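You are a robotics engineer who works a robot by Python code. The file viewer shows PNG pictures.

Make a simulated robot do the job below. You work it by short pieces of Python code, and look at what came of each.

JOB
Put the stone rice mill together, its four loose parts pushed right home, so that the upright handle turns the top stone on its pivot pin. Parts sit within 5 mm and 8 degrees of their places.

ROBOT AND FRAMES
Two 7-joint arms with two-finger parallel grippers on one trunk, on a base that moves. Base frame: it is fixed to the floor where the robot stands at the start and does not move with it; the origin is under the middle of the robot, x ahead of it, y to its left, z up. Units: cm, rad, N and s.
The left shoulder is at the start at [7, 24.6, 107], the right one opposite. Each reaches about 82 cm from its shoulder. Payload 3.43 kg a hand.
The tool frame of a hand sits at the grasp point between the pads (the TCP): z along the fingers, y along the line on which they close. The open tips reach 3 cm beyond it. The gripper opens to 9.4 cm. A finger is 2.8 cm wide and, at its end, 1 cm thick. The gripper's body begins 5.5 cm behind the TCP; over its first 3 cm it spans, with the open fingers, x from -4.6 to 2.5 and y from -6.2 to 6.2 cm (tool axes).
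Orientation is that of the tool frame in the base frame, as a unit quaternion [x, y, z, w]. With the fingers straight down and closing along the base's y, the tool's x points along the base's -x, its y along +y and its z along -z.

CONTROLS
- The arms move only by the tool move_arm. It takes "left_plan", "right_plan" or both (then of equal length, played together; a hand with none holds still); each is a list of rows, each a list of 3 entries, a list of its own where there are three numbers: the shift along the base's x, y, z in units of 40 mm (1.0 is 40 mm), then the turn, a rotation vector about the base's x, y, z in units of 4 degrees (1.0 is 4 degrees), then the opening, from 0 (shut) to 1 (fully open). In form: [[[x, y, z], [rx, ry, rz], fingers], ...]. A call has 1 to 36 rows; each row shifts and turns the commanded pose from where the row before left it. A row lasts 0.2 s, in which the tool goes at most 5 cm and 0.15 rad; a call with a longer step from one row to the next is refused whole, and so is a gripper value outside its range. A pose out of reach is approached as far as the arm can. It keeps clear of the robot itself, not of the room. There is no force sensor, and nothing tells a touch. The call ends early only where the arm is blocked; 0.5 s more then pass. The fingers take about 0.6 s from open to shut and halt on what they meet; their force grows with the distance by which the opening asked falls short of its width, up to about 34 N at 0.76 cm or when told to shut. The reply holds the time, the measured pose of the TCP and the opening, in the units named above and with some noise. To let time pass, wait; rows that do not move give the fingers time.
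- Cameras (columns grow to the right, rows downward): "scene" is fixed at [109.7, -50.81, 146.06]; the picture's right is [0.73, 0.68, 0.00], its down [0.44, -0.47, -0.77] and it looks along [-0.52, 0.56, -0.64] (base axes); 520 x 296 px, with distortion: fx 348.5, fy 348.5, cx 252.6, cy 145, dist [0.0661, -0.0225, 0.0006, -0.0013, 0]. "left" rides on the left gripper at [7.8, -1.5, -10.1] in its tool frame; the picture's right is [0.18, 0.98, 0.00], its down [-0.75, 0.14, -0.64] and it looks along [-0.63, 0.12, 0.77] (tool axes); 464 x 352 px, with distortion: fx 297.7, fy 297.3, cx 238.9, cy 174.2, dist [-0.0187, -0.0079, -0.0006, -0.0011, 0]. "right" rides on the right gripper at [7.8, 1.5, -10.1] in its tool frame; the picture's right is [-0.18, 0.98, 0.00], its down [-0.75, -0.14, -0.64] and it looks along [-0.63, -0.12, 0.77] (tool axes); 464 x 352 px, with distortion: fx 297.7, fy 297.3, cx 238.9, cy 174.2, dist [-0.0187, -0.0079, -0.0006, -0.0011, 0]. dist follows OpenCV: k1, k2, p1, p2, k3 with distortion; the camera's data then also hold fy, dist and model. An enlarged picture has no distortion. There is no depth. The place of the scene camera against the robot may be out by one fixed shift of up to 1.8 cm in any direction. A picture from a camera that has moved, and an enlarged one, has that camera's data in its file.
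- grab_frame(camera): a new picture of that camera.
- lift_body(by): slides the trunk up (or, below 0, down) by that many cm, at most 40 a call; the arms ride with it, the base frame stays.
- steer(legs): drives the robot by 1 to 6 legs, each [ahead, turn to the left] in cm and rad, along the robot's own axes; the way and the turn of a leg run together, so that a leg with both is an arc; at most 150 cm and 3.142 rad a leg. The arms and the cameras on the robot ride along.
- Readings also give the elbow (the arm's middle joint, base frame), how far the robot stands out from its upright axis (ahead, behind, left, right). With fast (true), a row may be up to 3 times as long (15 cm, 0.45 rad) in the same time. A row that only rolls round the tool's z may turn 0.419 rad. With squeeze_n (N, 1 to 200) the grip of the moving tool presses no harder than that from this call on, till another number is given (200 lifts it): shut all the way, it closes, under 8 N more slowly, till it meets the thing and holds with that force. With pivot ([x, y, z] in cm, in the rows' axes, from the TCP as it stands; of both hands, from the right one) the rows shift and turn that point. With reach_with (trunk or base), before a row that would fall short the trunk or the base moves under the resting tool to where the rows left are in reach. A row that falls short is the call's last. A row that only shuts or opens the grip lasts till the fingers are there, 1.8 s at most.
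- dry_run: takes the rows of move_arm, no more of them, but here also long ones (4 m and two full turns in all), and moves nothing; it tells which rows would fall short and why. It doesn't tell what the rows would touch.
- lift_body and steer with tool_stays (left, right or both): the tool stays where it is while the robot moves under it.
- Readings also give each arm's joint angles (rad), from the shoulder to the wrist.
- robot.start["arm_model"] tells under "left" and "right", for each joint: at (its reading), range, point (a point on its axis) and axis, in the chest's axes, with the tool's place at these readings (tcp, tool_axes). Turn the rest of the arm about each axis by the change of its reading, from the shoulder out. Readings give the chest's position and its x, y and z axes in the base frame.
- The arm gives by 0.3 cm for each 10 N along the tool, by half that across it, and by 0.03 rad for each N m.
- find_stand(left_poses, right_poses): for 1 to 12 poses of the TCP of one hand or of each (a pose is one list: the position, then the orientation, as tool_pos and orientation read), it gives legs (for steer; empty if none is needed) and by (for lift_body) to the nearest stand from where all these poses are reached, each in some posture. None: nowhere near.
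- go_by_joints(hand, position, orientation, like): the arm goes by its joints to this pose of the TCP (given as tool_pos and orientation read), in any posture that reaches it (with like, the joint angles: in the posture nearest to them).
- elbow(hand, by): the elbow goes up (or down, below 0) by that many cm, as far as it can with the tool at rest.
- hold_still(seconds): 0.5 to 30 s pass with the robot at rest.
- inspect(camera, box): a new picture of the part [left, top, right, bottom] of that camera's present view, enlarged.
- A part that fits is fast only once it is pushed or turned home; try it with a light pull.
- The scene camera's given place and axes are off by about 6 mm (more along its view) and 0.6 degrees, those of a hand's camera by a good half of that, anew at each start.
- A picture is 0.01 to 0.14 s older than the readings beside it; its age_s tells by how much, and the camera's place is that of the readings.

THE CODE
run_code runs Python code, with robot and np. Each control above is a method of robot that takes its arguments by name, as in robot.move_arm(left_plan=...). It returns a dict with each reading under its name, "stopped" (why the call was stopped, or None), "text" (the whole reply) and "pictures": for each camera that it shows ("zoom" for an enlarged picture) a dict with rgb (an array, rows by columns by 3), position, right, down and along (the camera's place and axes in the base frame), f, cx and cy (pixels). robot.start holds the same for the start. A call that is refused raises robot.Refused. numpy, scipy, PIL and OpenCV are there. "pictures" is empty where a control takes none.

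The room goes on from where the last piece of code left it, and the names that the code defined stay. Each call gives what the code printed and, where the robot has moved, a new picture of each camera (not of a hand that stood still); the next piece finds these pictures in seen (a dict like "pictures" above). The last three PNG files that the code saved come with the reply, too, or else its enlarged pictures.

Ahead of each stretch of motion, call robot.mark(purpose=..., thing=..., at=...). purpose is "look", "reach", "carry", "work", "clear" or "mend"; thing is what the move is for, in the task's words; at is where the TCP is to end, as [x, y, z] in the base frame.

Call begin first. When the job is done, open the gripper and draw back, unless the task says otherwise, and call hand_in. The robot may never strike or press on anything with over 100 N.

Request:
begin()

```text
The code runs in /workdir/runs/start0.
time: 0.0
left_tool_pos: [56.44, 19.23, 108.99]
left_orientation: [0.0, 1.0, -0.001, 0.0]
left_gripper_width: 9.4
left_joint angles: [2.602, 0.161, 0.37, 1.258, 0.199, -1.707, 0.819]
left_elbow: [24.06, 28.31, 130.11]
right_tool_pos: [39.2, -16.33, 109.71]
right_orientation: [-0.001, 1.0, 0.001, 0.001]
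right_gripper_width: 9.39
right_joint angles: [2.902, 0.611, 0.728, 1.97, -0.087, -1.73, 1.349]
right_elbow: [15.15, -39.74, 130.8]
trunk travel left (down, up): [-65.0, 19.0]
robot x, y, heading: [0.04, 0.08, 0.0]
stands out: [62.5, 27.2, 34.9, 47.3]
chest position: [0.04, -0.04, 106.95]
chest axes: [[1.0, 0.0, -0.0001], [0.0, 1.0, 0.0], [0.0001, 0.0, 1.0]]
at 0 s; pictures: scene, right, left
```

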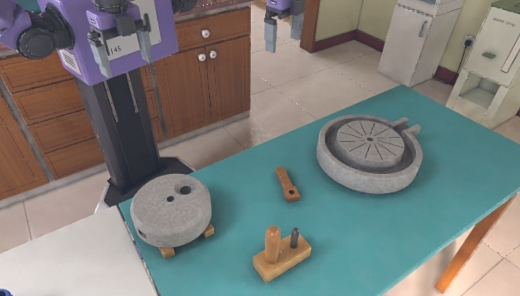

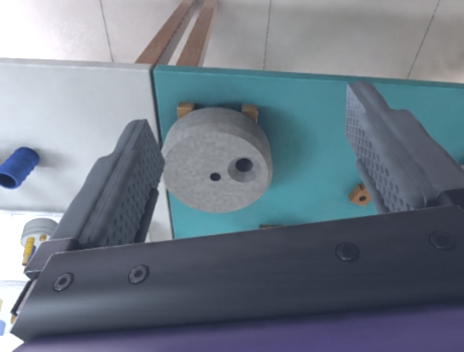

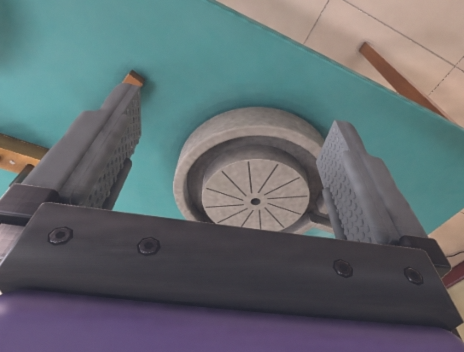

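```python
from PIL import Image
import json
print(robot.start.keys())
for k,v in robot.start['pictures'].items():
    print(k,{a:(b if a!='rgb' else b.shape) for a,b in v.items()})
print(robot.start['arm_model'])
Z={}
for n,b in dict(top=[115,160,235,270],rack=[235,155,335,290],base=[305,100,435,205]).items():
    r=robot.inspect(camera='scene',box=b)
    Z[n]=r['pictures']['zoom']
    print({a:(b if a!='rgb' else b.shape) for a,b in Z[n].items()})
    Image.fromarray(Z[n]['rgb']).save(n+'.png')
```

```text
dict_keys(['stopped', 'text', 'time', 'left_tool_pos', 'left_orientation', 'left_gripper_width', 'left_joint angles', 'left_elbow', 'right_tool_pos', 'right_orientation', 'right_gripper_width', 'right_joint angles', 'right_elbow', 'trunk travel left (down, up)', 'robot x, y, heading', 'stands out', 'chest position', 'chest axes', 'pictures', 'arm_model'])
scene {'position': array([109.7 , -50.81, 146.06]), 'right': array([0.7307, 0.6827, 0.    ]), 'down': array([ 0.4395, -0.4704, -0.7652]), 'along': array([-0.5224,  0.5591, -0.6438]), 'f': 348.5, 'cx': 252.6, 'cy': 145.0, 'fy': 348.5, 'dist': array([ 0.0661, -0.0225,  0.0006, -0.0013,  0.    ]), 'model': 'radial', 'age_s': 0.075, 'rgb': (296, 520, 3)}
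right {'position': array([ 31.32, -14.72, 119.82]), 'right': array([0.1822, 0.9832, 0.0016]), 'down': array([ 0.7539, -0.1407,  0.6417]), 'along': array([ 0.6312, -0.1157, -0.767 ]), 'f': 297.7, 'cx': 238.9, 'cy': 174.2, 'fy': 297.3, 'dist': array([-0.0187, -0.0079, -0.0006, -0.0011,  0.    ]), 'model': 'radial', 'age_s': 0.025, 'rgb': (352, 464, 3)}
left {'position': array([ 48.6 ,  17.95, 118.92]), 'right': array([-0.1827,  0.9832, -0.0018]), 'down': array([0.7542, 0.1414, 0.6412]), 'along': array([ 0.6306,  0.1157, -0.7675]), 'f': 297.7, 'cx': 238.9, 'cy': 174.2, 'fy': 297.3, 'dist': array([-0.0187, -0.0079, -0.0006, -0.0011,  0.    ]), 'model': 'radial', 'age_s': 0.033, 'rgb': (352, 464, 3)}
{'left': {'at': [2.60194, 0.16005, 0.36931, 1.25768, 0.19862, -1.70693, 0.81821], 'range': [[-1.15192, 2.96706], [-0.40143, 2.56563], [-2.56563, 2.56563], [0.03491, 2.51327], [-2.86234, 2.86234], [-2.86234, 2.86234], [-3.00197, 3.00197]], 'point': [[6.99, 17.71, 0.01], [6.99, 24.63, 0.01], [11.39, 26.02, 7.36], [24.13, 28.19, 23.26], [34.92, 25.86, 24.46], [56.43, 19.27, 21.09], [56.43, 19.27, 15.59]], 'axis': [[0.0, -1.0, 0.0], [-0.858, 0.0, 0.5137], [-0.5071, -0.1594, -0.847], [0.2334, 0.9206, -0.313], [-0.9455, 0.29, 0.148], [-0.6322, -0.5918, 0.5], [-0.0004, 0.0002, 1.0]], 'slides': [False, False, False, False, False, False, False], 'tcp': [56.44, 19.26, 2.09], 'tool_axes': [[-1.0, 0.0, -0.0004], [0.0001, 1.0, -0.0002], [0.0004, -0.0002, -1.0]]}, 'right': {'at': [2.90266, 0.61156, 0.72745, 1.97065, -0.08744, -1.72892, 1.34879], 'range': [[-1.15192, 2.96706], [-0.40143, 2.56563], [-2.56563, 2.56563], [0.03491, 2.51327], [-2.86234, 2.86234], [-2.86234, 2.86234], [-3.00197, 3.00197]], 'point': [[6.99, -17.7, 0.01], [6.99, -24.63, 0.01], [8.67, -29.61, 6.92], [15.01, -39.63, 23.62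], [23.72, -32.81, 24.62], [39.1, -16.32, 21.64], [39.11, -16.32, 16.14]], 'axis': [[0.0, -1.0, 0.0], [0.9716, 0.0, -0.2366], [0.1937, -0.5741, 0.7955], [-0.5447, 0.6115, 0.5739], [0.6762, 0.725, -0.1307], [0.8456, -0.1888, -0.4994], [0.0012, 0.0009, -1.0]], 'slides': [False, False, False, False, False, False, False], 'tcp': [39.12, -16.31, 2.64], 'tool_axes': [[-1.0, -0.0017, -0.0012], [-0.0017, 1.0, 0.0009], [0.0012, 0.0009, -1.0]]}}
{'position': array([109.7 , -50.81, 146.06]), 'right': array([0.7307, 0.6827, 0.    ]), 'down': array([ 0.4395, -0.4704, -0.7652]), 'along': array([-0.5224,  0.5591, -0.6438]), 'f': 943.9, 'cx': 467.7, 'cy': -40.3, 'age_s': 0.075, 'rgb': (295, 520, 3)}
{'position': array([109.7 , -50.81, 146.06]), 'right': array([0.7307, 0.6827, 0.    ]), 'down': array([ 0.4395, -0.4704, -0.7652]), 'along': array([-0.5224,  0.5591, -0.6438]), 'f': 771.1, 'cx': 188.6, 'cy': -22.1, 'age_s': 0.075, 'rgb': (295, 520, 3)}
{'position': array([109.7 , -50.81, 146.06]), 'right': array([0.7307, 0.6827, 0.    ]), 'down': array([ 0.4395, -0.4704, -0.7652]), 'along': array([-0.5224,  0.5591, -0.6438]), 'f': 983.0, 'cx': -67.4, 'cy': 126.6, 'age_s': 0.075, 'rgb': (295, 520, 3)}
at 0 s; pictures: top.png, rack.png, base.png
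```

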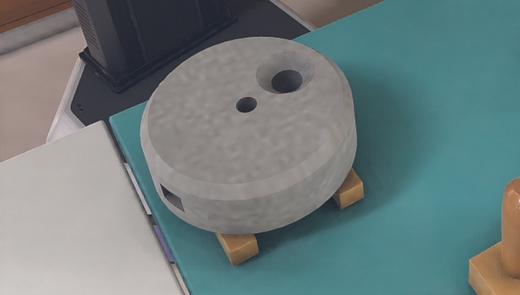

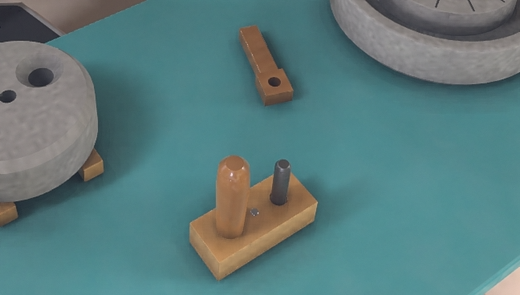

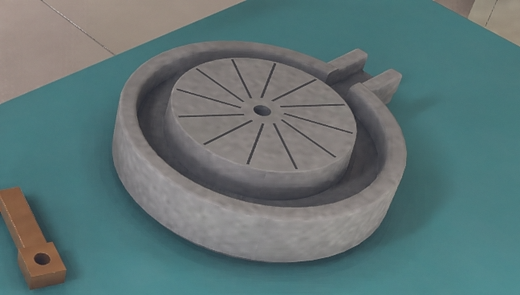

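```python
import cv2
def zoom(cam,box,name=None):
    r=robot.inspect(camera=cam,box=box)
    z=r['pictures']['zoom']
    if name:
        Z[name]=z
        Image.fromarray(z['rgb']).save(name+'.png')
    return z
zoom('scene',[255,160,330,210],'s_arm')
zoom('scene',[245,215,325,285],'s_rack')
zoom('scene',[120,200,190,260],'s_sock')
```

```text
at 0 s; pictures: s_arm.png, s_rack.png, s_sock.png
```

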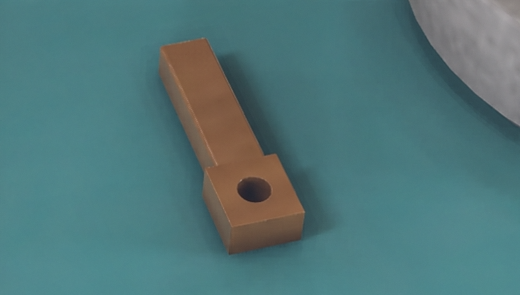

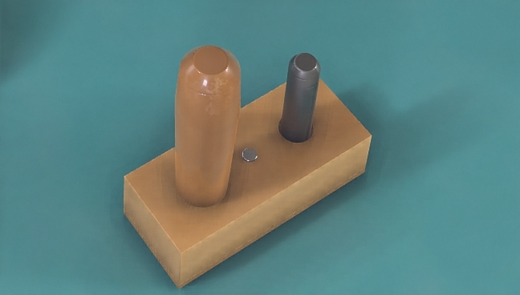

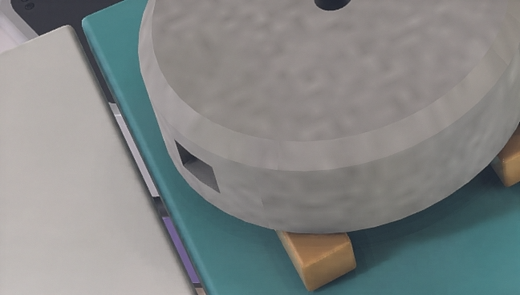

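```python
zoom('right',[140,90,300,230],'r_top')
zoom('left',[160,90,350,240],'l_base')
zoom('right',[320,160,400,230],'r_arm')
```

```text
at 0 s; pictures: r_top.png, l_base.png, r_arm.png
```

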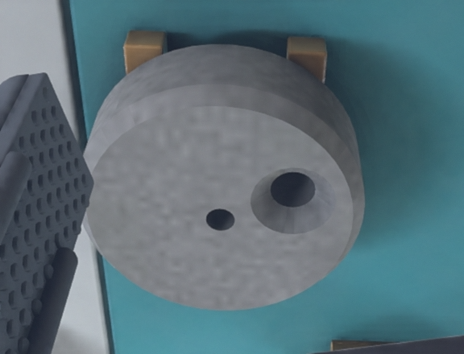

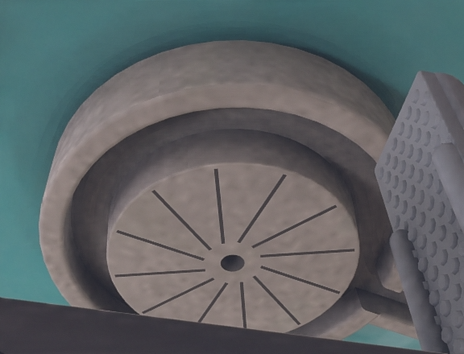

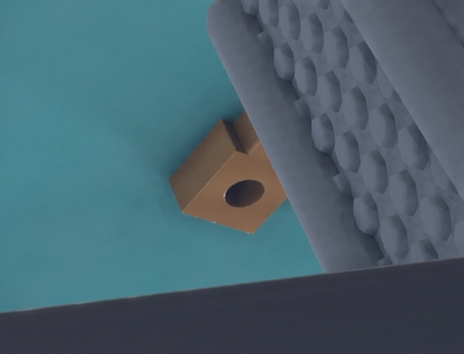

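```python
def ray(p,u,v):
    if 'dist' in p and p.get('dist') is not None:
        K=np.array([[p['f'],0,p['cx']],[0,p.get('fy',p['f']),p['cy']],[0,0,1]])
        x,y=cv2.undistortPoints(np.array([[[u,v]]],float),K,np.array(p['dist']))[0,0]
    else:
        x=(u-p['cx'])/p['f'];y=(v-p['cy'])/p['f']
    d=x*np.array(p['right'])+y*np.array(p['down'])+np.array(p['along'])
    return np.array(p['position'],float),d/np.linalg.norm(d)
def tri(*obs):
    A=np.zeros((3,3));b=np.zeros(3);rs=[]
    for p,u,v in obs:
        o,d=ray(p,u,v);M=np.eye(3)-np.outer(d,d);A+=M;b+=M@o;rs.append((o,M))
    X=np.linalg.solve(A,b)
    return X.round(2),[round(float(np.linalg.norm(M@(X-o))),2) for o,M in rs]
def onz(p,u,v,z):
    o,d=ray(p,u,v);return (o+d*(z-o[2])/d[2]).round(2)
def proj(p,X):
    X=np.atleast_2d(np.array(X,float))-np.array(p['position'])
    c=np.stack([X@np.array(p['right']),X@np.array(p['down']),X@np.array(p['along'])],1)
    if 'dist' in p and p.get('dist') is not None:
        K=np.array([[p['f'],0,p['cx']],[0,p.get('fy',p['f']),p['cy']],[0,0,1]])
        return cv2.projectPoints(c,np.zeros(3),np.zeros(3),K,np.array(p['dist']))[0][:,0]
    return np.stack([c[:,0]/c[:,2]*p['f']+p['cx'],c[:,1]/c[:,2]*p['f']+p['cy']],1)
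print('top hole',tri((Z['top'],246.5,104.5),(Z['r_top'],220,219.5)))
print('feed',tri((Z['top'],287,80.5),(Z['r_top'],293,189)))
print('base hole',tri((Z['base'],262,110.5),(Z['l_base'],232,263)))
print('arm hole',tri((Z['s_arm'],254,189.5),(Z['r_arm'],244,193)))
print('arm c1',tri((Z['s_arm'],231,226),(Z['r_arm'],182,211)))
print('arm c2',tri((Z['s_arm'],304,211),(Z['r_arm'],250,234)))
print('arm c3',tri((Z['s_arm'],204,168),(Z['r_arm'],236,150)))
S=robot.start['pictures']
print('table corner',tri((Z['top'],109,117),(S['right'],155,67)))
```

```text
top hole (array([ 59.61, -24.09,  84.97]), [0.51, 0.51])
feed (array([ 58.97, -19.43,  83.84]), [0.49, 0.49])
base hole (array([81.98, 26.76, 84.57]), [0.06, 0.06])
arm hole (array([75.25,  1.2 , 78.73]), [0.39, 0.39])
arm c1 (array([75.83, -1.1 , 78.71]), [0.4, 0.4])
arm c2 (array([77.62,  1.64, 78.75]), [0.35, 0.35])
arm c3 (array([72.85,  0.7 , 78.74]), [0.4, 0.4])
table corner (array([ 44.41, -30.25,  76.35]), [0.67, 0.67])
at 0 s; pictures: none, as the robot has not moved
```

```python
sc=S['scene']
for n,(u,v) in dict(tBL=(117,205),tBR=(402,85),tFR=(520,147),tF1=(520,190),tF2=(385,296),tL=(160,296)).items():
    print(n,onz(sc,u,v,76.2))
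print('leg foot',onz(sc,438,290,0))
print('right cam edge',onz(S['right'],155,67,76.2),onz(S['right'],460,85,76.2),onz(S['right'],172,235,76.2))
print('left cam edge',onz(S['left'],215,2,76.2),onz(S['left'],460,128,76.2))
print('legs R',onz(S['right'],188,3,0),onz(S['right'],210,3,0),'legs L',onz(S['left'],364,45,0))
Image.fromarray(cv2.resize(sc['rgb'],None,fx=2.5,fy=2.5,interpolation=cv2.INTER_CUBIC)).save('a.png')
zoom('scene',[60,130,220,230],'s_robot')
zoom('scene',[40,0,200,100],'s_hand')
```

```text
tBL [ 43.94 -31.23  76.2 ]
tBR [70.6  75.55 76.2 ]
tFR [112.49  64.22  76.2 ]
tF1 [117.08  44.58  76.2 ]
tF2 [105.19  -6.55  76.2 ]
tL [ 71.82 -37.82  76.2 ]
leg foot [115.25  59.84   0.  ]
right cam edge [ 44.72 -29.67  76.2 ] [55.78 15.72 76.2 ] [ 82.4  -39.81  76.2 ]
left cam edge [56.3  16.24 76.2 ] [66.96 58.99 76.2 ]
legs R [ 48.46 -36.07   0.  ] [ 49.9  -28.38   0.  ] legs L [73.84 71.32  0.  ]
at 0 s; pictures: a.png, s_robot.png, s_hand.png
```

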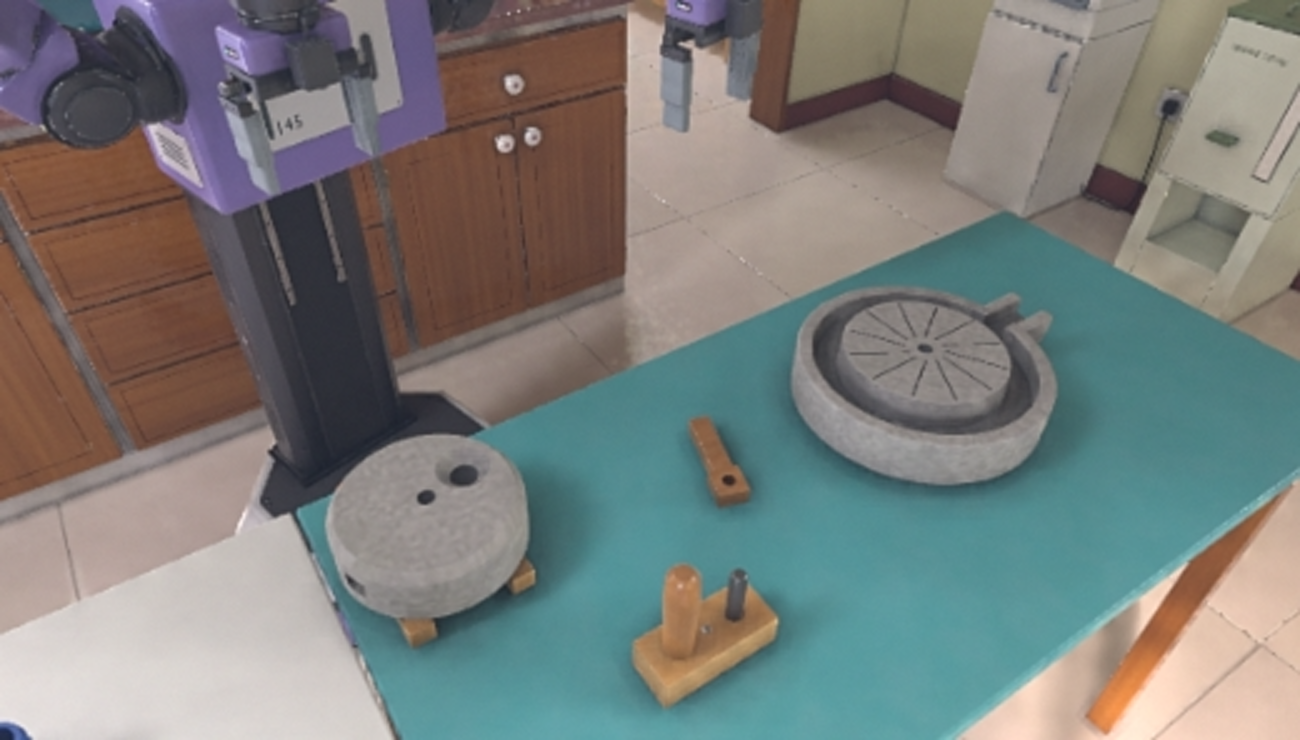

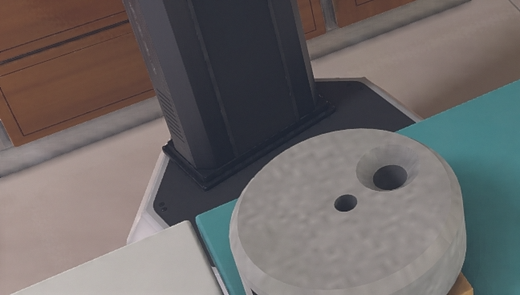

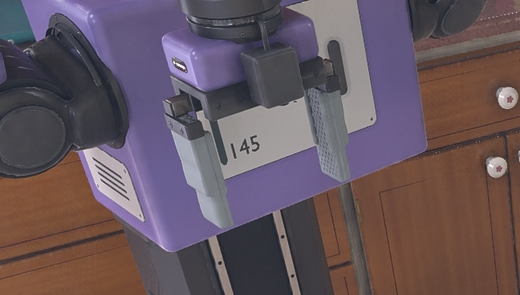

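```python
zoom('scene',[250,0,320,60],'s_lf')
zoom('scene',[80,20,170,85],'s_rf')
zoom('right',[0,90,200,290],'r_f1')
```

```text
at 0 s; pictures: s_lf.png, s_rf.png, r_f1.png
```

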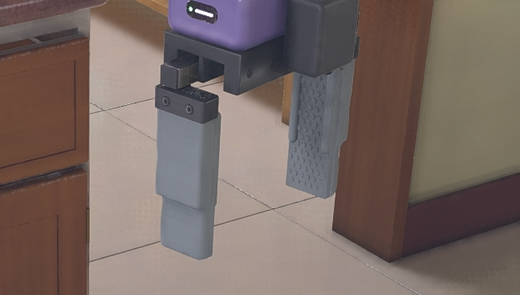

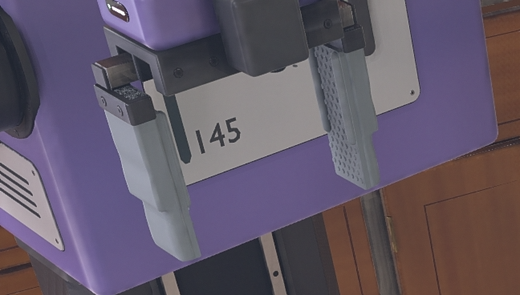

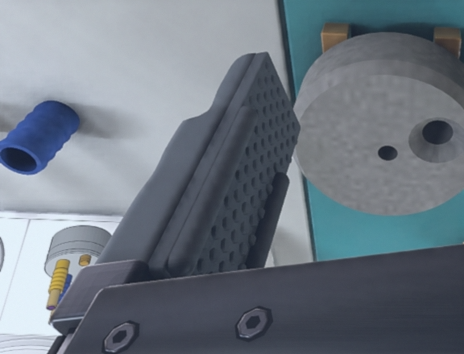

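```python
from scipy.spatial.transform import Rotation as Rot
from scipy.optimize import least_squares
zt=76.2
p=Z['s_rack']
for n,(u,v) in dict(b1=(180,288),b2=(364,172),b3=(124,211)).items(): print(n,onz(p,u,v,zt))
def height_at(p,u,v,xy):
    o,d=ray(p,u,v); t=((np.array(xy[:2])-o[:2])@d[:2])/(d[:2]@d[:2]); return (o+t*d).round(2)
print('rack top',height_at(p,182,252,onz(p,180,288,zt)),height_at(p,372,136,onz(p,364,172,zt)))
zr=79.2
pinb=onz(p,296,129,zr);hb=onz(p,202,188,zr)
print('pin',pinb,height_at(p,305,62,pinb),'handle',hb,height_at(p,210,60,hb))
print('pin dia',33/p['f']*((pinb-p['position'])@p['along']),'handle dia',64/p['f']*((hb+[0,0,6]-p['position'])@p['along']))
p=Z['s_arm']
for n,(u,v) in dict(t1=(162,47),t2=(207,39),n1=(217,164),n2=(264,155),h1=(204,168),h2=(276,154),h3=(304,211),h4=(231,226)).items(): print(n,onz(p,u,v,78.6))
print(height_at(p,229,253,onz(p,231,226,78.6)),height_at(p,160,74,onz(p,162,47,78.6)))
# trunk corners (symmetric)
def f(x):
    return np.r_[proj(sc,[x[0],-x[1],x[2]])[0]-[91,85],proj(sc,[x[0],x[1],x[2]])[0]-[178,52]]
print('trunk',least_squares(f,[12,15,90]).x)
def f(x):
    return np.r_[proj(Z['s_robot'],[x[0],-x[1],x[2]])[0]-[203,180],proj(Z['s_robot'],[x[0],x[1],x[2]])[0]-[322,112]]
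print('column',least_squares(f,[5,10,30]).x)
# socket
c=np.array([59.6,-24.1])
def oncyl(p,u,v,c,R):
    o,d=ray(p,u,v);q=o[:2]-c[:2];a=d[:2]@d[:2];b=q@d[:2];t=(-b-np.sqrt(b*b-a*(q@q-R*R)))/a;return (o+t*d)
c=onz(Z['top'],246.5,104.5,84.97)
for uv in [(175,140),(213,167),(220,193),(184,166)]:
    X=oncyl(Z['s_sock'],*uv,c,9.0);print(X.round(2),np.degrees(np.arctan2(X[1]-c[1],X[0]-c[0])))
```

```text
b1 [ 85.93 -21.14  76.2 ]
b2 [88.75 -9.62 76.2 ]
b3 [ 81.03 -19.95  76.2 ]
rack top [ 85.94 -21.13  79.58] [88.81 -9.59 79.53]
pin [ 85.58 -11.74  79.2 ] [ 85.59 -11.73  84.91] handle [ 84.25 -17.67  79.2 ] [ 84.25 -17.67  89.71]
pin dia 1.7130904863669862 handle dia 3.0443763703356335
t1 [66.47  4.96 78.6 ]
t2 [67.67  6.83 78.6 ]
n1 [73.08  0.9  78.6 ]
n2 [74.27  2.75 78.6 ]
h1 [72.81  0.31 78.6 ]
h2 [74.62  3.16 78.6 ]
h3 [77.58  1.32 78.6 ]
h4 [75.8  -1.51 78.6 ]
[75.82 -1.5  76.84] [66.45  4.95 76.81]
trunk [11.04956267 16.09351192 91.44125157]
column [-10.32348389  11.15724987  24.4114013 ]
[ 59.42 -33.57  82.85] -90.14668337518361
[ 61.86 -33.24  82.85] -74.37493427341272
[ 61.77 -33.26  80.87] -75.00371172213598
[ 59.43 -33.57  80.96] -90.07399205591598
at 0 s; pictures: none, as the robot has not moved
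```

```python
AM=robot.start['arm_model']
def fk(side,q):
    m=AM[side];R=np.eye(3);t=np.zeros(3);pts=[]
    for i in range(7):
        a=np.array(m['axis'][i]);a=a/np.linalg.norm(a);p=np.array(m['point'][i])
        pts.append(R@p+t)
        Ri=Rot.from_rotvec(a*(q[i]-m['at'][i])).as_matrix()
        t=t+R@(p-Ri@p);R=R@Ri
    return R@np.array(m['tcp'])+t,R@np.array(m['tool_axes']).T,np.array(pts)
def Rdown(yaw):
    # fingers down; yaw=0: closing along y, tool x along -x
    return Rot.from_euler('z',yaw).as_matrix()@np.diag([-1.,1,-1])
def ik(side,P,R,stand,q0=None,cz=107):
    x,y,h=stand;Rz=Rot.from_euler('z',-h).as_matrix()
    Pc=Rz@(np.array(P)-[x,y,cz]);Rc=Rz@R
    m=AM[side];rg=np.array(m['range']);q0=np.array(m['at']) if q0 is None else np.array(q0)
    q0=np.clip(q0,rg[:,0]+.02,rg[:,1]-.02)
    def f(q):
        p,r,_=fk(side,q)
        return np.r_[p-Pc,30*Rot.from_matrix(r@Rc.T).as_rotvec(),0.05*(q-q0)]
    s=least_squares(f,q0,bounds=(rg[:,0]+.01,rg[:,1]-.01))
    return s.x,np.linalg.norm(s.fun[:6]),np.min(np.minimum(s.x-rg[:,0],rg[:,1]-s.x))
np.set_printoptions(precision=2,suppress=True,linewidth=150)
top=np.array([59.6,-24.1]);bs=np.array([82,26.8])
def pair(c,z,a):
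    u=np.array([-np.sin(a),np.cos(a)])
    return (np.r_[c+9*u,z],Rdown(a-np.pi/2)),(np.r_[c-9*u,z],Rdown(a+np.pi/2))
for stand in [(36,14,-0.245),(37,12,-0.15),(38,10,-0.1),(38,12,0)]:
    print('stand',stand)
    for nm,c,z,a in [('top',top,82,-0.35),('base',bs,88,-0.1)]:
        L,R_=pair(c,z,a)
        for s,(P,R) in zip(['left','right'],[L,R_]):
            q,e,mg=ik(s,P,R,stand);print(' ',nm,s,q,round(e,2),round(mg,2))
    for nm,P,yw in [('pin',[85.6,-11.7,85],-1.8),('pin',[85.6,-11.7,85],-0.24),('pinin',[82,26.8,89],0),('handle',[84.2,-17.7,87],-0.24)]:
        for s in ['left','right']:
            q,e,mg=ik(s,P,Rdown(yw),stand);print(' ',nm,s,q,round(e,2),round(mg,2))
```

```text
stand (36, 14, -0.245)
  top left [ 1.56 -0.39  1.4   1.26 -1.02 -1.69  0.49] 0.0 0.01
  top right [ 2.38  2.1   0.71  2.37 -1.16 -2.18 -0.3 ] 0.0 0.15
  base left [ 2.79  1.12  0.22  2.19 -0.9  -1.42 -0.32] 0.0 0.18
  base right [ 2.   -0.22  1.13  1.31 -0.58 -1.43  0.02] 0.0 0.18
  pin left [ 1.82 -0.39  0.87  0.72 -0.35 -1.52 -0.2 ] 0.0 0.01
  pin right [ 2.32 -0.02  0.31  1.55 -0.04 -0.96  2.24] 0.0 0.38
  pin left [ 1.82 -0.39  0.87  0.72 -0.35 -1.52  1.36] 0.0 0.01
  pin right [ 2.15  0.3   0.67  1.55 -0.56 -1.17  1.08] 0.0 0.7
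  pinin left [ 2.79  0.18  0.1   2.17 -0.14 -0.76  0.75] 0.0 0.18
  pinin right [ 1.6  -0.39  1.57  1.01 -0.95 -1.88  1.76] 1.67 0.01
  handle left [ 1.55 -0.39  1.57  0.64 -1.02 -1.82  1.61] 2.91 0.01
  handle right [ 2.22  0.46  0.64  1.6  -0.58 -1.23  1.02] 0.0 0.75
stand (37, 12, -0.15)
  top left [ 1.31 -0.39  1.57  1.33 -1.19 -1.95  0.59] 0.71 0.01
  top right [ 2.3   2.38  0.83  2.49 -1.13 -2.38 -0.24] 0.0 0.02
  base left [ 2.65  1.04  0.35  2.14 -0.87 -1.38 -0.4 ] 0.0 0.32
  base right [ 2.02 -0.15  1.12  1.41 -0.6  -1.4   0.11] 0.0 0.25
  pin left [ 1.7  -0.39  1.18  0.72 -0.66 -1.65 -0.11] 0.0 0.01
  pin right [ 2.42  0.01  0.24  1.71 -0.02 -0.86  2.23] 0.0 0.41
  pin left [ 1.7  -0.39  1.17  0.72 -0.65 -1.65  1.45] 0.0 0.01
  pin right [ 2.23  0.41  0.61  1.71 -0.63 -1.12  1.18] 0.0 0.73
  pinin left [ 2.75  0.17  0.17  2.14 -0.16 -0.78  0.74] 0.0 0.21
  pinin right [ 1.61 -0.39  1.56  0.98 -0.91 -1.91  1.83] 0.04 0.01
  handle left [ 1.55 -0.39  1.57  0.76 -1.03 -1.81  1.63] 3.71 0.01
  handle right [ 2.32  0.59  0.57  1.77 -0.66 -1.2   1.12] 0.0 0.65
stand (38, 10, -0.1)
  top left [ 1.28 -0.39  1.57  1.4  -1.2  -1.99  0.62] 0.54 0.01
  top right [ 2.4   2.56  0.82  2.5  -0.99 -2.66 -0.1 ] 2.11 0.01
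  base left [ 2.62  1.03  0.38  2.13 -0.87 -1.38 -0.44] 0.0 0.34
  base right [ 2.04 -0.14  1.11  1.44 -0.61 -1.38  0.18] 0.0 0.26
  pin left [ 1.79 -0.39  1.08  0.83 -0.56 -1.56 -0.14] 0.0 0.01
  pin right [ 2.48 -0.01  0.21  1.81  0.02 -0.8   2.23] 0.0 0.39
  pin left [ 1.79 -0.39  1.08  0.83 -0.56 -1.56  1.42] 0.0 0.01
  pin right [ 2.28  0.44  0.59  1.81 -0.66 -1.08  1.26] 0.0 0.68
  pinin left [ 2.75  0.19  0.19  2.14 -0.18 -0.79  0.72] 0.0 0.21
  pinin right [ 1.74 -0.39  1.4   1.   -0.76 -1.76  1.8 ] 0.0 0.01
  handle left [ 1.55 -0.39  1.57  0.82 -1.03 -1.82  1.65] 3.26 0.01
  handle right [ 2.38  0.64  0.53  1.88 -0.7  -1.18  1.2 ] 0.0 0.59
stand (38, 12, 0)
  top left [ 1.24 -0.39  1.57  1.45 -1.28 -1.91  0.52] 4.68 0.01
  top right [ 1.91  2.56  1.16  2.5  -1.19 -2.07 -0.53] 1.53 0.01
  base left [ 2.44  0.8   0.56  2.04 -0.8  -1.28 -0.48] 0.0 0.47
  base right [ 2.07  0.06  1.08  1.63 -0.67 -1.35  0.24] 0.0 0.46
  pin left [ 1.49 -0.39  1.57  0.86 -1.09 -1.79  0.01] 3.49 0.01
  pin right [ 2.54  0.09  0.08  1.92 -0.   -0.74  2.16] 0.0 0.42
  pin left [ 1.49 -0.39  1.57  0.86 -1.09 -1.79  1.57] 3.48 0.01
  pin right [ 2.38  0.65  0.48  1.92 -0.76 -1.11  1.29] 0.0 0.59
  pinin left [ 2.66  0.09  0.34  2.02 -0.13 -0.83  0.75] 0.0 0.3
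  pinin right [ 2.24 -0.38  0.86  1.25 -0.17 -1.27  1.45] 0.0 0.02
  handle left [ 1.54 -0.39  1.57  0.94 -1.09 -1.71  1.62] 7.76 0.01
  handle right [ 2.5   0.85  0.4   1.97 -0.79 -1.24  1.24] 0.0 0.46
at 0 s; pictures: none, as the robot has not moved
```

```python
for xy,h1,h2 in [((32,9),-0.55,0.1),((33,7),-0.5,0.15),((31,7),-0.5,0.15)]:
    print('stand',xy,h1,h2)
    s1=(*xy,h1);s2=(*xy,h2)
    for nm,P,yw in [('pin',[85.6,-11.7,85.3],-1.8),('pinup',[85.6,-11.7,97],-1.8),('pinin',[82,26.8,89],-1.6),('pinin up',[82,26.8,97],-1.6)]:
        q,e,mg=ik('left',P,Rdown(yw),s1);print(' ',nm,q,round(e,2),round(mg,2))
    for nm,c,z,a,st in [('top',top,82.5,-0.1,s1),('topup',top,96,-0.1,s1),('base',bs,88,0.0,s2),('baseup',bs,96,0.0,s2)]:
        L,R_=pair(c,z,a)
        for s,(P,R) in zip(['left','right'],[L,R_]):
            q,e,mg=ik(s,P,R,st);print(' ',nm,s,q,round(e,2),round(mg,2))
    for nm,P,yw in [('arm',[74,2,80],1.0),('armin',[84,10,90],0.1),('handle',[84.2,-17.7,88],1.3),('handlein',[84,10,100],1.3)]:
        q,e,mg=ik('right',P,Rdown(yw),s2);print(' ',nm,q,round(e,2),round(mg,2))
for uv in [(154,207),(365,80),(165,152),(415,118),(128,240)]: print(onz(Z['s_robot'],*uv,23))
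```

```text
stand (32, 9) -0.55 0.1
  pin [ 2.13  0.17  0.63  1.4  -0.42 -1.18 -0.23] 0.0 0.57
  pinup [ 2.31  0.2   0.7   1.36 -0.23 -1.47 -0.17] 0.0 0.6
  pinin [ 2.44  1.95  0.86  2.3  -0.84 -2.35  0.26] 0.0 0.21
  pinin up [ 2.55  1.84  1.    2.25 -0.37 -2.68  0.58] 0.0 0.18
  top left [ 2.34 -0.2   0.81  1.83 -0.48 -0.84  0.39] 0.0 0.2
  top right [ 2.1   0.88  0.8   2.03 -1.03 -1.33 -0.67] 0.0 0.49
  topup left [ 2.57 -0.03  0.96  1.81 -0.2  -1.2   0.39] 0.0 0.37
  topup right [ 2.3   0.94  0.98  2.01 -0.66 -1.72 -0.58] 0.0 0.5
  base left [ 2.27  0.59  0.64  1.71 -0.65 -1.28 -0.61] 0.0 0.7
  base right [ 1.99  0.05  1.04  1.38 -0.61 -1.42  0.04] 0.0 0.45
  baseup left [ 2.39  0.61  0.7   1.68 -0.5  -1.49 -0.57] 0.0 0.57
  baseup right [ 2.11  0.07  1.11  1.34 -0.45 -1.6   0.07] 0.0 0.47
  arm [ 2.1   0.49  0.77  2.06 -1.04 -1.08  0.68] 0.0 0.46
  armin [ 2.25  0.12  0.75  1.52 -0.39 -1.25  1.22] 0.0 0.52
  handle [ 2.29  1.    0.68  1.83 -0.83 -1.48 -0.16] 0.0 0.67
  handlein [ 2.23  0.27  1.05  1.45 -0.39 -1.66  0.25] 0.0 0.67
stand (33, 7) -0.5 0.15
  pin [ 2.14  0.16  0.66  1.45 -0.45 -1.17 -0.22] 0.0 0.56
  pinup [ 2.33  0.2   0.73  1.41 -0.25 -1.45 -0.17] 0.0 0.6
  pinin [ 2.45  1.94  0.84  2.3  -0.84 -2.34  0.22] 0.0 0.21
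  pinin up [ 2.57  1.83  0.97  2.25 -0.38 -2.67  0.54] 0.0 0.19
  top left [ 2.36 -0.21  0.85  1.87 -0.5  -0.83  0.41] 0.0 0.19
  top right [ 2.17  0.96  0.74  2.15 -1.08 -1.33 -0.58] 0.0 0.37
  topup left [ 2.58 -0.03  1.    1.86 -0.21 -1.19  0.39] 0.0 0.37
  topup right [ 2.39  1.03  0.93  2.13 -0.66 -1.74 -0.49] 0.0 0.39
  base left [ 2.25  0.58  0.66  1.69 -0.65 -1.28 -0.66] 0.0 0.71
  base right [ 2.01  0.07  1.03  1.41 -0.62 -1.41  0.1 ] 0.0 0.47
  baseup left [ 2.38  0.6   0.72  1.66 -0.49 -1.5  -0.61] 0.0 0.59
  baseup right [ 2.13  0.09  1.1   1.38 -0.46 -1.59  0.13] 0.0 0.49
  arm [ 2.12  0.49  0.77  2.1  -1.06 -1.06  0.77] 0.0 0.41
  armin [ 2.28  0.14  0.74  1.58 -0.4  -1.22  1.27] 0.0 0.54
  handle [ 2.36  1.07  0.63  1.93 -0.86 -1.5  -0.07] 0.0 0.59
  handlein [ 2.25  0.29  1.04  1.51 -0.4  -1.64  0.31] 0.0 0.7
stand (31, 7) -0.5 0.15
  pin [ 2.11  0.16  0.64  1.37 -0.41 -1.2  -0.27] 0.0 0.56
  pinup [ 2.3   0.19  0.71  1.33 -0.23 -1.48 -0.22] 0.0 0.59
  pinin [ 2.49  1.88  0.8   2.23 -0.87 -2.28  0.16] 0.0 0.29
  pinin up [ 2.63  1.79  0.88  2.18 -0.45 -2.61  0.45] 0.0 0.26
  top left [ 2.34 -0.18  0.82  1.85 -0.51 -0.85  0.37] 0.0 0.22
  top right [ 2.13  0.9   0.78  2.08 -1.05 -1.32 -0.59] 0.0 0.44
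  topup left [ 2.56 -0.01  0.97  1.83 -0.22 -1.2   0.36] 0.0 0.39
  topup right [ 2.34  0.96  0.96  2.06 -0.66 -1.72 -0.51] 0.0 0.46
  base left [ 2.21  0.53  0.67  1.6  -0.61 -1.3  -0.7 ] 0.0 0.75
  base right [ 1.99  0.05  1.02  1.33 -0.59 -1.43  0.05] 0.0 0.45
  baseup left [ 2.33  0.55  0.72  1.56 -0.46 -1.51 -0.65] 0.0 0.63
  baseup right [ 2.1   0.06  1.09  1.29 -0.44 -1.61  0.08] 0.0 0.46
  arm [ 2.11  0.48  0.77  2.03 -1.02 -1.07  0.71] 0.0 0.48
  armin [ 2.24  0.13  0.73  1.49 -0.38 -1.26  1.24] 0.0 0.53
  handle [ 2.31  1.02  0.66  1.84 -0.84 -1.49 -0.11] 0.0 0.65
  handlein [ 2.22  0.27  1.03  1.42 -0.39 -1.67  0.26] 0.0 0.67
[-12.7  -18.87  23.  ]
[-12.39  21.83  23.  ]
[-22.24 -11.57  23.  ]
[ 1.61 21.68 23.  ]
[ -9.58 -24.88  23.  ]
at 0 s; pictures: none, as the robot has not moved
```

```python
def simlegs(legs,st=(0.04,0.08,0)):
    x,y,h=st
    for s,t in legs:
        c=s*np.sinc(t/2/np.pi); x+=c*np.cos(h+t/2);y+=c*np.sin(h+t/2);h+=t
    return np.array([x,y,h])
s=least_squares(lambda v:simlegs([(v[0],v[1]),(v[0],-0.5-v[1])])[:2]-[31,7],[16,0.6]).x
legs=[[float(s[0]),float(s[1])],[float(s[0]),float(-0.5-s[1])]]
print(legs)
robot.mark(purpose='reach',thing='pivot pin',at=[85.6,-11.7,85.3])
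r=robot.steer(legs=legs)
print(r['text'])
last=r
```

```text
[[16.625930219808758, 0.6848275631175818], [16.625930219808758, -1.1848275631175818]]
time: 5.9
left_tool_pos: [89.42, -3.53, 109.06]
left_orientation: [0.25, 0.968, 0.0, 0.0]
left_gripper_width: 9.4
left_joint angles: [2.602, 0.159, 0.368, 1.257, 0.201, -1.707, 0.819]
left_elbow: [65.3, 19.75, 130.28]
right_tool_pos: [57.11, -26.31, 109.6]
right_orientation: [0.249, 0.969, 0.001, 0.001]
right_gripper_width: 9.39
right_joint angles: [2.904, 0.609, 0.726, 1.97, -0.086, -1.728, 1.347]
right_elbow: [24.71, -34.62, 130.8]
trunk travel left (down, up): [-65.0, 19.0]
robot x, y, heading: [30.66, 6.61, -0.503]
stands out: [62.5, 27.2, 34.9, 47.3]
chest position: [30.7, 6.85, 106.99]
chest axes: [[0.8753, -0.4836, 0.0], [0.4836, 0.8753, -0.0001], [0.0, 0.0001, 1.0]]
at 6 s; pictures: scene, right, left
```

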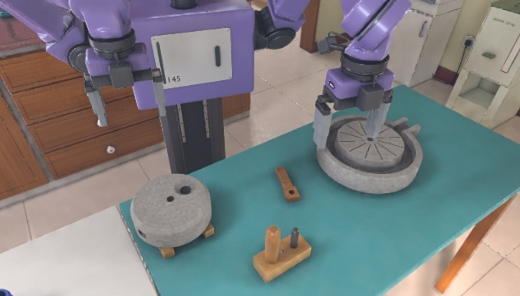

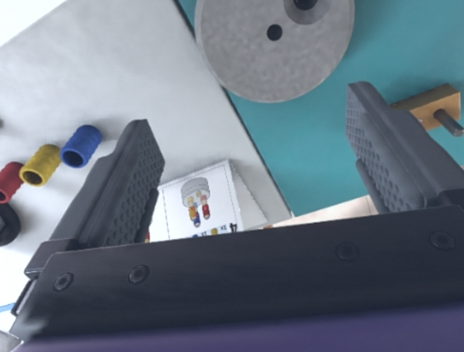

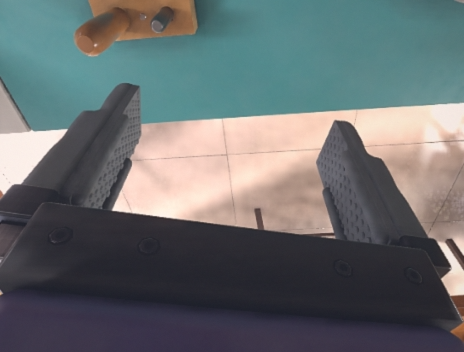

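```python
P1=seen
zoom('left',[65,0,205,70],'l1_rack')
zoom('right',[190,0,360,110],'r1_top')
zoom('right',[385,75,464,145],'r1_rack')
```

```text
at 6 s; pictures: l1_rack.png, r1_top.png, r1_rack.png
```

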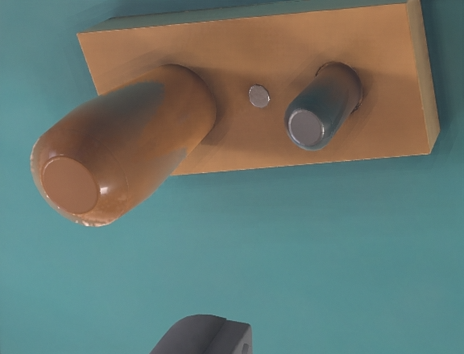

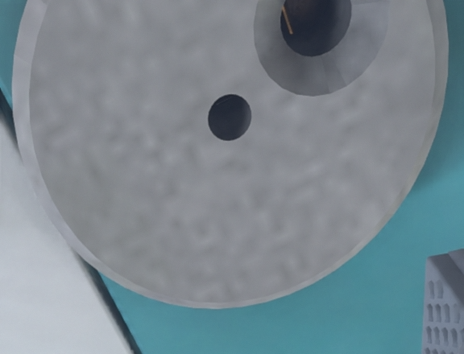

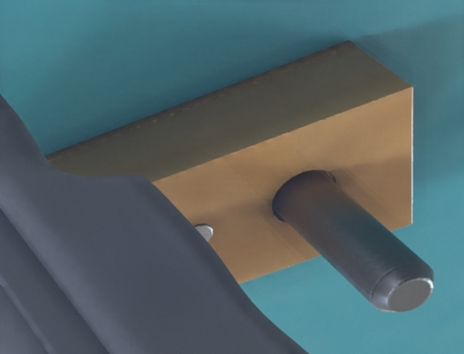

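```python
zoom('scene',[295,85,405,160],'s1_lf')
zoom('scene',[75,65,185,135],'s1_rf')
zoom('scene',[325,110,415,175],'s1_base')
```

```text
at 6 s; pictures: s1_lf.png, s1_rf.png, s1_base.png
```

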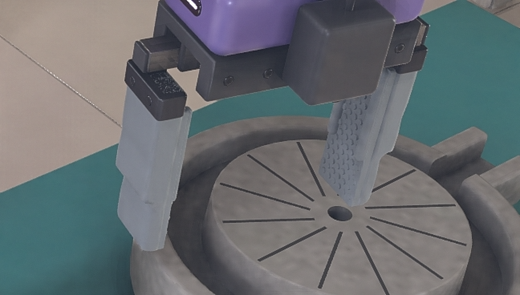

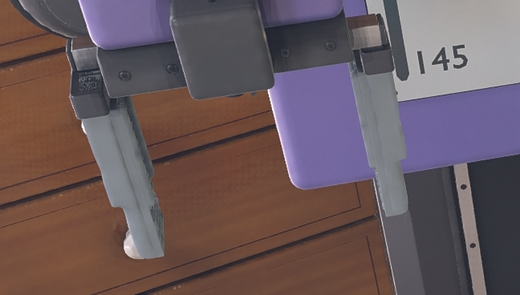

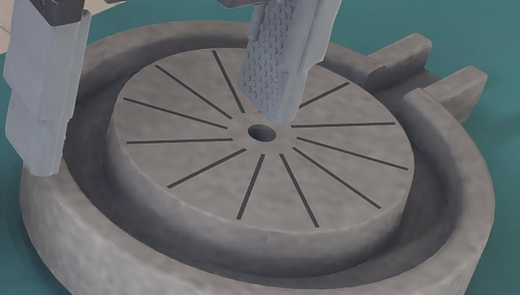

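```python
def mosaic(zs,name,cols=2):
    h=max(z['rgb'].shape[0] for z in zs);w=max(z['rgb'].shape[1] for z in zs)
    rows=(len(zs)+cols-1)//cols
    M=np.zeros((h*rows,w*cols,3),np.uint8)
    for i,z in enumerate(zs):
        a=z['rgb'];M[(i//cols)*h:(i//cols)*h+a.shape[0],(i%cols)*w:(i%cols)*w+a.shape[1]]=a
    Image.fromarray(M).save(name+'.png')
def zq(cam,box,name):
    Z[name]=robot.inspect(camera=cam,box=box)['pictures']['zoom'];return Z[name]
mosaic([zq('left',[90,75,183,145],'lfa'),zq('left',[285,110,378,180],'lfb'),zq('right',[100,108,193,178],'rfa'),zq('right',[310,72,403,142],'rfb')],'m')
print([Z[k]['rgb'].shape for k in ['lfa','lfb','rfa','rfb']])
```

```text
[(354, 464, 3), (354, 464, 3), (354, 464, 3), (354, 464, 3)]
at 6 s; pictures: m.png
```

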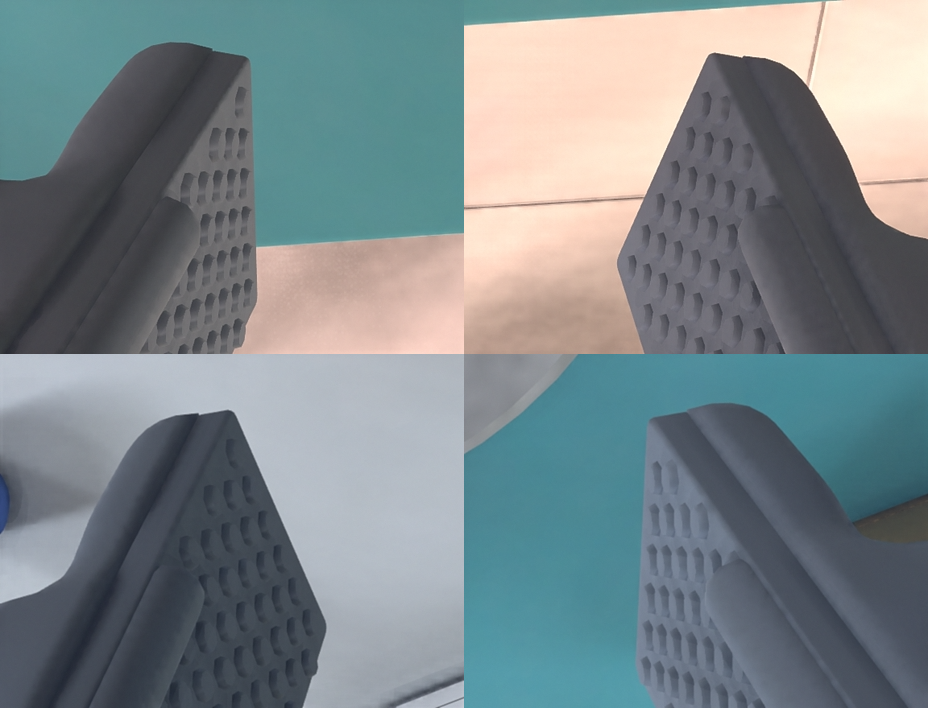

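```python
def camR(p): 
    M=np.array([p['right'],p['down'],p['along']],float).T
    u,_,vt=np.linalg.svd(M);return u@vt
# nominal mounts in tool frame
def nominal(side):
    sg=-1 if side=='left' else 1
    al=np.array([-0.631,-sg*0.1157,0.7672]);al/=np.linalg.norm(al)
    rt=np.cross(al,[0,0,-1.]);rt/=np.linalg.norm(rt)
    if rt[1]<0: rt=-rt
    return np.array([7.82,sg*1.45,-10.05]),np.array([rt,np.cross(al,rt),al]).T
NOM={s:nominal(s) for s in ['left','right']}
for s in NOM:
    for rr,pp in [(robot.start,S),(last,P1)]:
        Rt=Rot.from_quat(rr[s+'_orientation']).as_matrix()
        print(s,Rt.T@(pp[s]['position']-np.array(rr[s+'_tool_pos'])),np.degrees(Rot.from_matrix(NOM[s][1].T@Rt.T@camR(pp[s])).as_rotvec()))
def nrm(p,u,v):
    o,d=ray(p,u,v);c=np.linalg.solve(np.array([p['right'],p['down'],p['along']]).T,d);return c[:2]/c[2]
OBS=[];TOBS=[]
def ob(name,cam,p,u,v,s=1.0): OBS.append((name,cam,p,nrm(p,u,v),s/p['f']))
def tob(key,cam,p,u,v,s=1.0): TOBS.append((key,cam,nrm(p,u,v),s/p['f']))
for a in [('tophole','scene','top',246.5,104.5),('tophole','right','r_top',220,219.5),('tophole','right','r1_top',229.5,117),
 ('basehole','scene','base',262,110.5),('basehole','left','l_base',232,263),('basehole','scene','s1_base',262,133),
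 ('armhole','scene','s_arm',254,189.5),('armhole','right','r_arm',244,193),
 ('ah4','scene','s_arm',231,226),('ah4','right','r_arm',182,211),('ah3','scene','s_arm',304,211),('ah3','right','r_arm',250,234),
 ('pintop','scene','s_rack',305,62),('pintop','left','l1_rack',306,128),('pintop','right','r1_rack',410,295),
 ('htop','scene','s_rack',210,60),('htop','left','l1_rack',70,184),('nail','scene','s_rack',249,153.5),('nail','left','l1_rack',259,96),
 ('rkNR','scene','s_rack',124,178),('rkNR','left','l1_rack',78,33),('rkFL','scene','s_rack',372,136),('rkFL','left','l1_rack',430,153),('rkFL','right','r1_rack',412,222),
 ('rkNL','left','l1_rack',406,3),('rkNL','right','r1_rack',412,86),('rkFLb','scene','s_rack',364,172),('rkFLb','left','l1_rack',440,131)]:
    ob(a[0],a[1],Z[a[2]],a[3],a[4],1.3)
for a in [(('tip',1,-1),'left','lfa',249,56),(('tip',-1,-1),'left','lfa',257,301),(('tip',1,1),'left','lfb',248,52),(('tip',-1,1),'left','lfb',153,263),
 (('tip',1,-1),'right','rfa',233,56),(('tip',-1,-1),'right','rfa',327,273),(('tip',1,1),'right','rfb',186,63),(('tip',-1,1),'right','rfb',173,322)]:
    tob(a[0],a[1],Z[a[2]],a[3],a[4],2.5)
for cam,L in [('left',[(60,236),(148,246),(343,268),(413,275)]),('right',[(63,282),(138,274),(347,251),(442,240)])]:
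    for key,uv in zip([('s',0,-1),('s',1,-1),('s',1,1),('s',0,1)],L): tob(key,cam,S[cam],*uv,1.0)
CAMS=['scene','left','right']
CAL={c:np.zeros(6) for c in CAMS};PTS={}
def BA(verbose=True):
    names=sorted({o[0] for o in OBS})
    poses=sorted({(o[1],)+tuple(np.round(o[2]['position'],0)) for o in OBS if o[1]!='scene'})
    X0=[]
    for n in names:
        A=np.zeros((3,3));b=np.zeros(3)
        for o in OBS:
            if o[0]==n:
                d=camR(o[2])@np.r_[o[3],1];d/=np.linalg.norm(d);M=np.eye(3)-np.outer(d,d);A+=M;b+=M@o[2]['position']
        X0.append(np.linalg.solve(A+1e-6*np.eye(3),b))
    x0=np.r_[np.concatenate([CAL[c] for c in CAMS]),[1.2,3.0,4.7,2.2,4.5,2.2,-6.5],np.ravel(X0),np.zeros(6*len(poses))]
    n0=25;n1=n0+3*len(names)
    Rs=[camR(o[2]) for o in OBS]
    def f(x):
        cal={c:x[6*i:6*i+6] for i,c in enumerate(CAMS)};g=x[18:25];dR={c:Rot.from_rotvec(cal[c][3:]).as_matrix() for c in CAMS}
        out=[]
        for o,R in zip(OBS,Rs):
            X=x[n0+3*names.index(o[0]):][:3]
            c=R.T@(X-o[2]['position'])
            if o[1]!='scene':
                k=poses.index((o[1],)+tuple(np.round(o[2]['position'],0)));e=x[n1+6*k:n1+6*k+6]
                c=c-e[:3]-np.cross(e[3:],c)
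            c=dR[o[1]].T@(c-cal[o[1]][:3]);out+=list((c[:2]/c[2]-o[3])/o[4])
        for key,cam,uv,s in TOBS:
            X=np.array([key[1]*g[0],key[2]*g[2],g[1]]) if key[0]=='tip' else np.array([g[3],key[2]*g[4+key[1]],g[6]])
            c=dR[cam].T@(NOM[cam][1].T@(X-NOM[cam][0])-cal[cam][:3]);out+=list((c[:2]/c[2]-uv)/s)
        out+=list(cal['scene'][:3]/1.0)+list(cal['scene'][3:]/0.008)
        for c in CAMS[1:]: out+=list(cal[c][:3]/0.25)+list(cal[c][3:]/0.005)
        out+=[(g[1]-3)/0.1,(g[2]-4.7)/0.04]
        e=x[n1:].reshape(-1,6);out+=list(e[:,:3].ravel()/0.06)+list(e[:,3:].ravel()/0.0012)
        return np.array(out)
    s=least_squares(f,x0,loss='soft_l1',f_scale=2)
    cov=np.linalg.inv(s.jac.T@s.jac);sd=np.sqrt(np.diag(cov))
    for i,c in enumerate(CAMS): CAL[c]=s.x[6*i:6*i+6]
    for i,n in enumerate(names): PTS[n]=s.x[n0+3*i:n0+3*i+3]
    if verbose:
        for c in CAMS: print(c,CAL[c][:3],np.degrees(CAL[c][3:]))
        print('grip',s.x[18:25],'cost',round(s.cost,1),'maxres',np.abs(s.fun).max().round(1),np.abs(s.fun).argmax()//2)
        for i,n in enumerate(names): print(n,PTS[n],sd[n0+3*i:n0+3*i+3])
    return s
def fix(p,cam):
    q=dict(p);R=camR(p);q['position']=np.array(p['position'])+R@CAL[cam][:3]
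    R2=R@Rot.from_rotvec(CAL[cam][3:]).as_matrix();q['right'],q['down'],q['along']=R2.T;return q
sol=BA()
```

```text
left [ 7.84 -1.3  -9.93] [ 0.    0.09 -0.1 ]
left [ 7.61 -1.43 -9.98] [-0.04  0.13 -0.18]
right [  7.86   1.65 -10.12] [ 0.07 -0.17  0.14]
right [  7.7    1.64 -10.24] [ 0.01 -0.15  0.16]
scene [ 0.7   0.77 -0.29] [-0.27  0.25 -0.25]
left [0.2  0.08 0.05] [-0.15 -0.12 -0.33]
right [-0.39  0.11  0.47] [ 0.15 -0.25  0.06]
grip [ 1.37  2.97  4.73  2.32  3.95  2.18 -6.27] cost 10.3 maxres 1.9 51
ah3 [78.95  1.6  77.6 ] [0.17 0.11 0.27]
ah4 [77.14 -1.16 77.55] [0.16 0.11 0.26]
armhole [76.56  1.18 77.55] [0.17 0.11 0.27]
basehole [83.3  27.28 83.55] [0.25 0.17 0.3 ]
htop [ 85.79 -17.81  89.37] [0.12 0.11 0.21]
nail [ 86.54 -14.89  79.34] [0.14 0.1  0.27]
pintop [ 87.26 -12.01  84.79] [0.13 0.08 0.23]
rkFL [90.37 -9.69 79.13] [0.15 0.09 0.27]
rkFLb [90.38 -9.7  75.85] [0.15 0.1  0.31]
rkNL [85.56 -8.51 79.17] [0.13 0.09 0.25]
rkNR [ 82.74 -20.13  79.07] [0.14 0.11 0.26]
tophole [ 60.65 -24.42  83.85] [0.12 0.08 0.24]
at 6 s; pictures: none, as the robot has not moved
```

```python
A=[];B=[]
for i in range(8):
    r=robot.grab_frame(camera='left')
    if i==0: print(r.keys(), r['text'])
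    A.append(r['pictures']['left']['position']); 
    if 'left_tool_pos' in r: B.append(r['left_tool_pos'])
print(np.array(A),np.array(B))
print(Z['l1_rack']['position'],P1['left']['position'],Z['lfa']['position'])
```

```text
dict_keys(['stopped', 'text', 'taken', 'pictures']) taken
[[ 82.07  -1.1  119.04]
 [ 82.07  -1.1  119.04]
 [ 82.07  -1.1  119.04]
 [ 82.07  -1.1  119.04]
 [ 82.07  -1.1  119.04]
 [ 82.07  -1.1  119.04]
 [ 82.07  -1.1  119.04]
 [ 82.07  -1.1  119.04]] []
[ 82.07  -1.1  119.04] [ 82.07  -1.1  119.04] [ 82.07  -1.1  119.04]
at 6 s; pictures: none, as the robot has not moved
```

```python
from scipy.ndimage import gaussian_filter1d
CMD={}
def sync(r,sides=('left','right')):
    for s in sides:
        CMD[s]=dict(p=np.array(r[s+'_tool_pos'],float),R=Rot.from_quat(r[s+'_orientation']).as_matrix(),g=CMD.get(s,{}).get('g',1.0))
sync(last)
# the arms have not moved since the start: average the readings for the commanded pose
for s in ['left','right']:
    CMD[s]['R']=Rdown(-0.503)
def plan(ways,sig=0.7):
    # ways: list of (rows, {side:(p,R,g)}); None keeps the former value
    sides=sorted({s for _,w in ways for s in w});T=np.r_[0,np.cumsum([w[0] for w in ways])];out={};ends={}
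    pad=int(np.ceil(1.5*sig)) if sig else 0
    N=int(np.ceil(T[-1]-1e-6))+2*pad
    for s in sides:
        c=CMD[s];p,R,g=c['p'],c['R'],c['g'];K=[np.r_[p,0,0,0,g]]
        for _,w in ways:
            a=w.get(s,(None,None,None))
            p=p if a[0] is None else np.array(a[0],float);R=R if a[1] is None else a[1];g=g if a[2] is None else a[2]
            K.append(np.r_[p,Rot.from_matrix(R@c['R'].T).as_rotvec(),g])
        K=np.array(K);tt=np.arange(0,N*20+1)/20-pad
        D=np.stack([np.interp(tt,T,K[:,j]) for j in range(7)],1)
        if sig: D=gaussian_filter1d(D,sig*20,axis=0,mode='nearest',truncate=max(pad/sig-0.01,1))
        D=D[::20];D[0]=K[0];D[-1]=K[-1];rows=[]
        for a,b in zip(D[:-1],D[1:]):
            rv=(Rot.from_rotvec(b[3:6])*Rot.from_rotvec(a[3:6]).inv()).as_rotvec()
            rows.append([[float(v) for v in (b[:3]-a[:3])/4],[float(v) for v in np.degrees(rv)/4],float(np.clip(b[6],0,1))])
        out[s+'_plan']=rows;ends[s]=dict(p=p,R=R,g=g)
    return out,ends
def report(r,sides):
    for s in sides:
        R=Rot.from_quat(r[s+'_orientation']).as_matrix()
        print(s,'pos',np.array(r[s+'_tool_pos']),'err',np.array(r[s+'_tool_pos'])-CMD[s]['p'],'rot',np.degrees(Rot.from_matrix(R@CMD[s]['R'].T).as_rotvec()),'w',r[s+'_gripper_width'],'q',np.array(r[s+'_joint angles']))
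    print('t',r['time'],'stopped',r['stopped'],'chest',r['chest position'])
LOG=[]
def go(ways,sig=0.7,dry=False,**kw):
    global last
    rows,ends=plan(ways,sig)
    if dry:
        print(len(list(rows.values())[0]),'rows',robot.dry_run(**rows)['text']);return
    r=robot.move_arm(**rows,**kw);CMD.update(ends);last=r
    LOG.append((r,{s:dict(CMD[s]) for s in CMD}))
    report(r,list(ends))
    if r['stopped'] or 'short' in r['text']: print(r['text'])
    return r
pin=PTS['pintop'].copy();yawP=-0.245-np.pi/2
W=[(8,{'left':([pin[0],pin[1]+0.5,96],Rdown(yawP+0.15),0.55)}),(3,{'left':([pin[0],pin[1],89.5],Rdown(yawP),0.45)})]
go(W,dry=True)
robot.mark(purpose='reach',thing='pivot pin',at=[87.3,-12.0,85.1])
r=go(W)
```

```text
15 rows every row is in reach
left pos [ 87.41 -12.17  89.63] err [ 0.15 -0.16  0.13] rot [ 0.11  0.23 -0.09] w 4.31 q [ 2.15  0.16  0.66  1.28 -0.32 -1.33 -0.31]
t 9.1 stopped None chest [30.69, 6.92, 107.06]
at 9 s; pictures: scene, left
```

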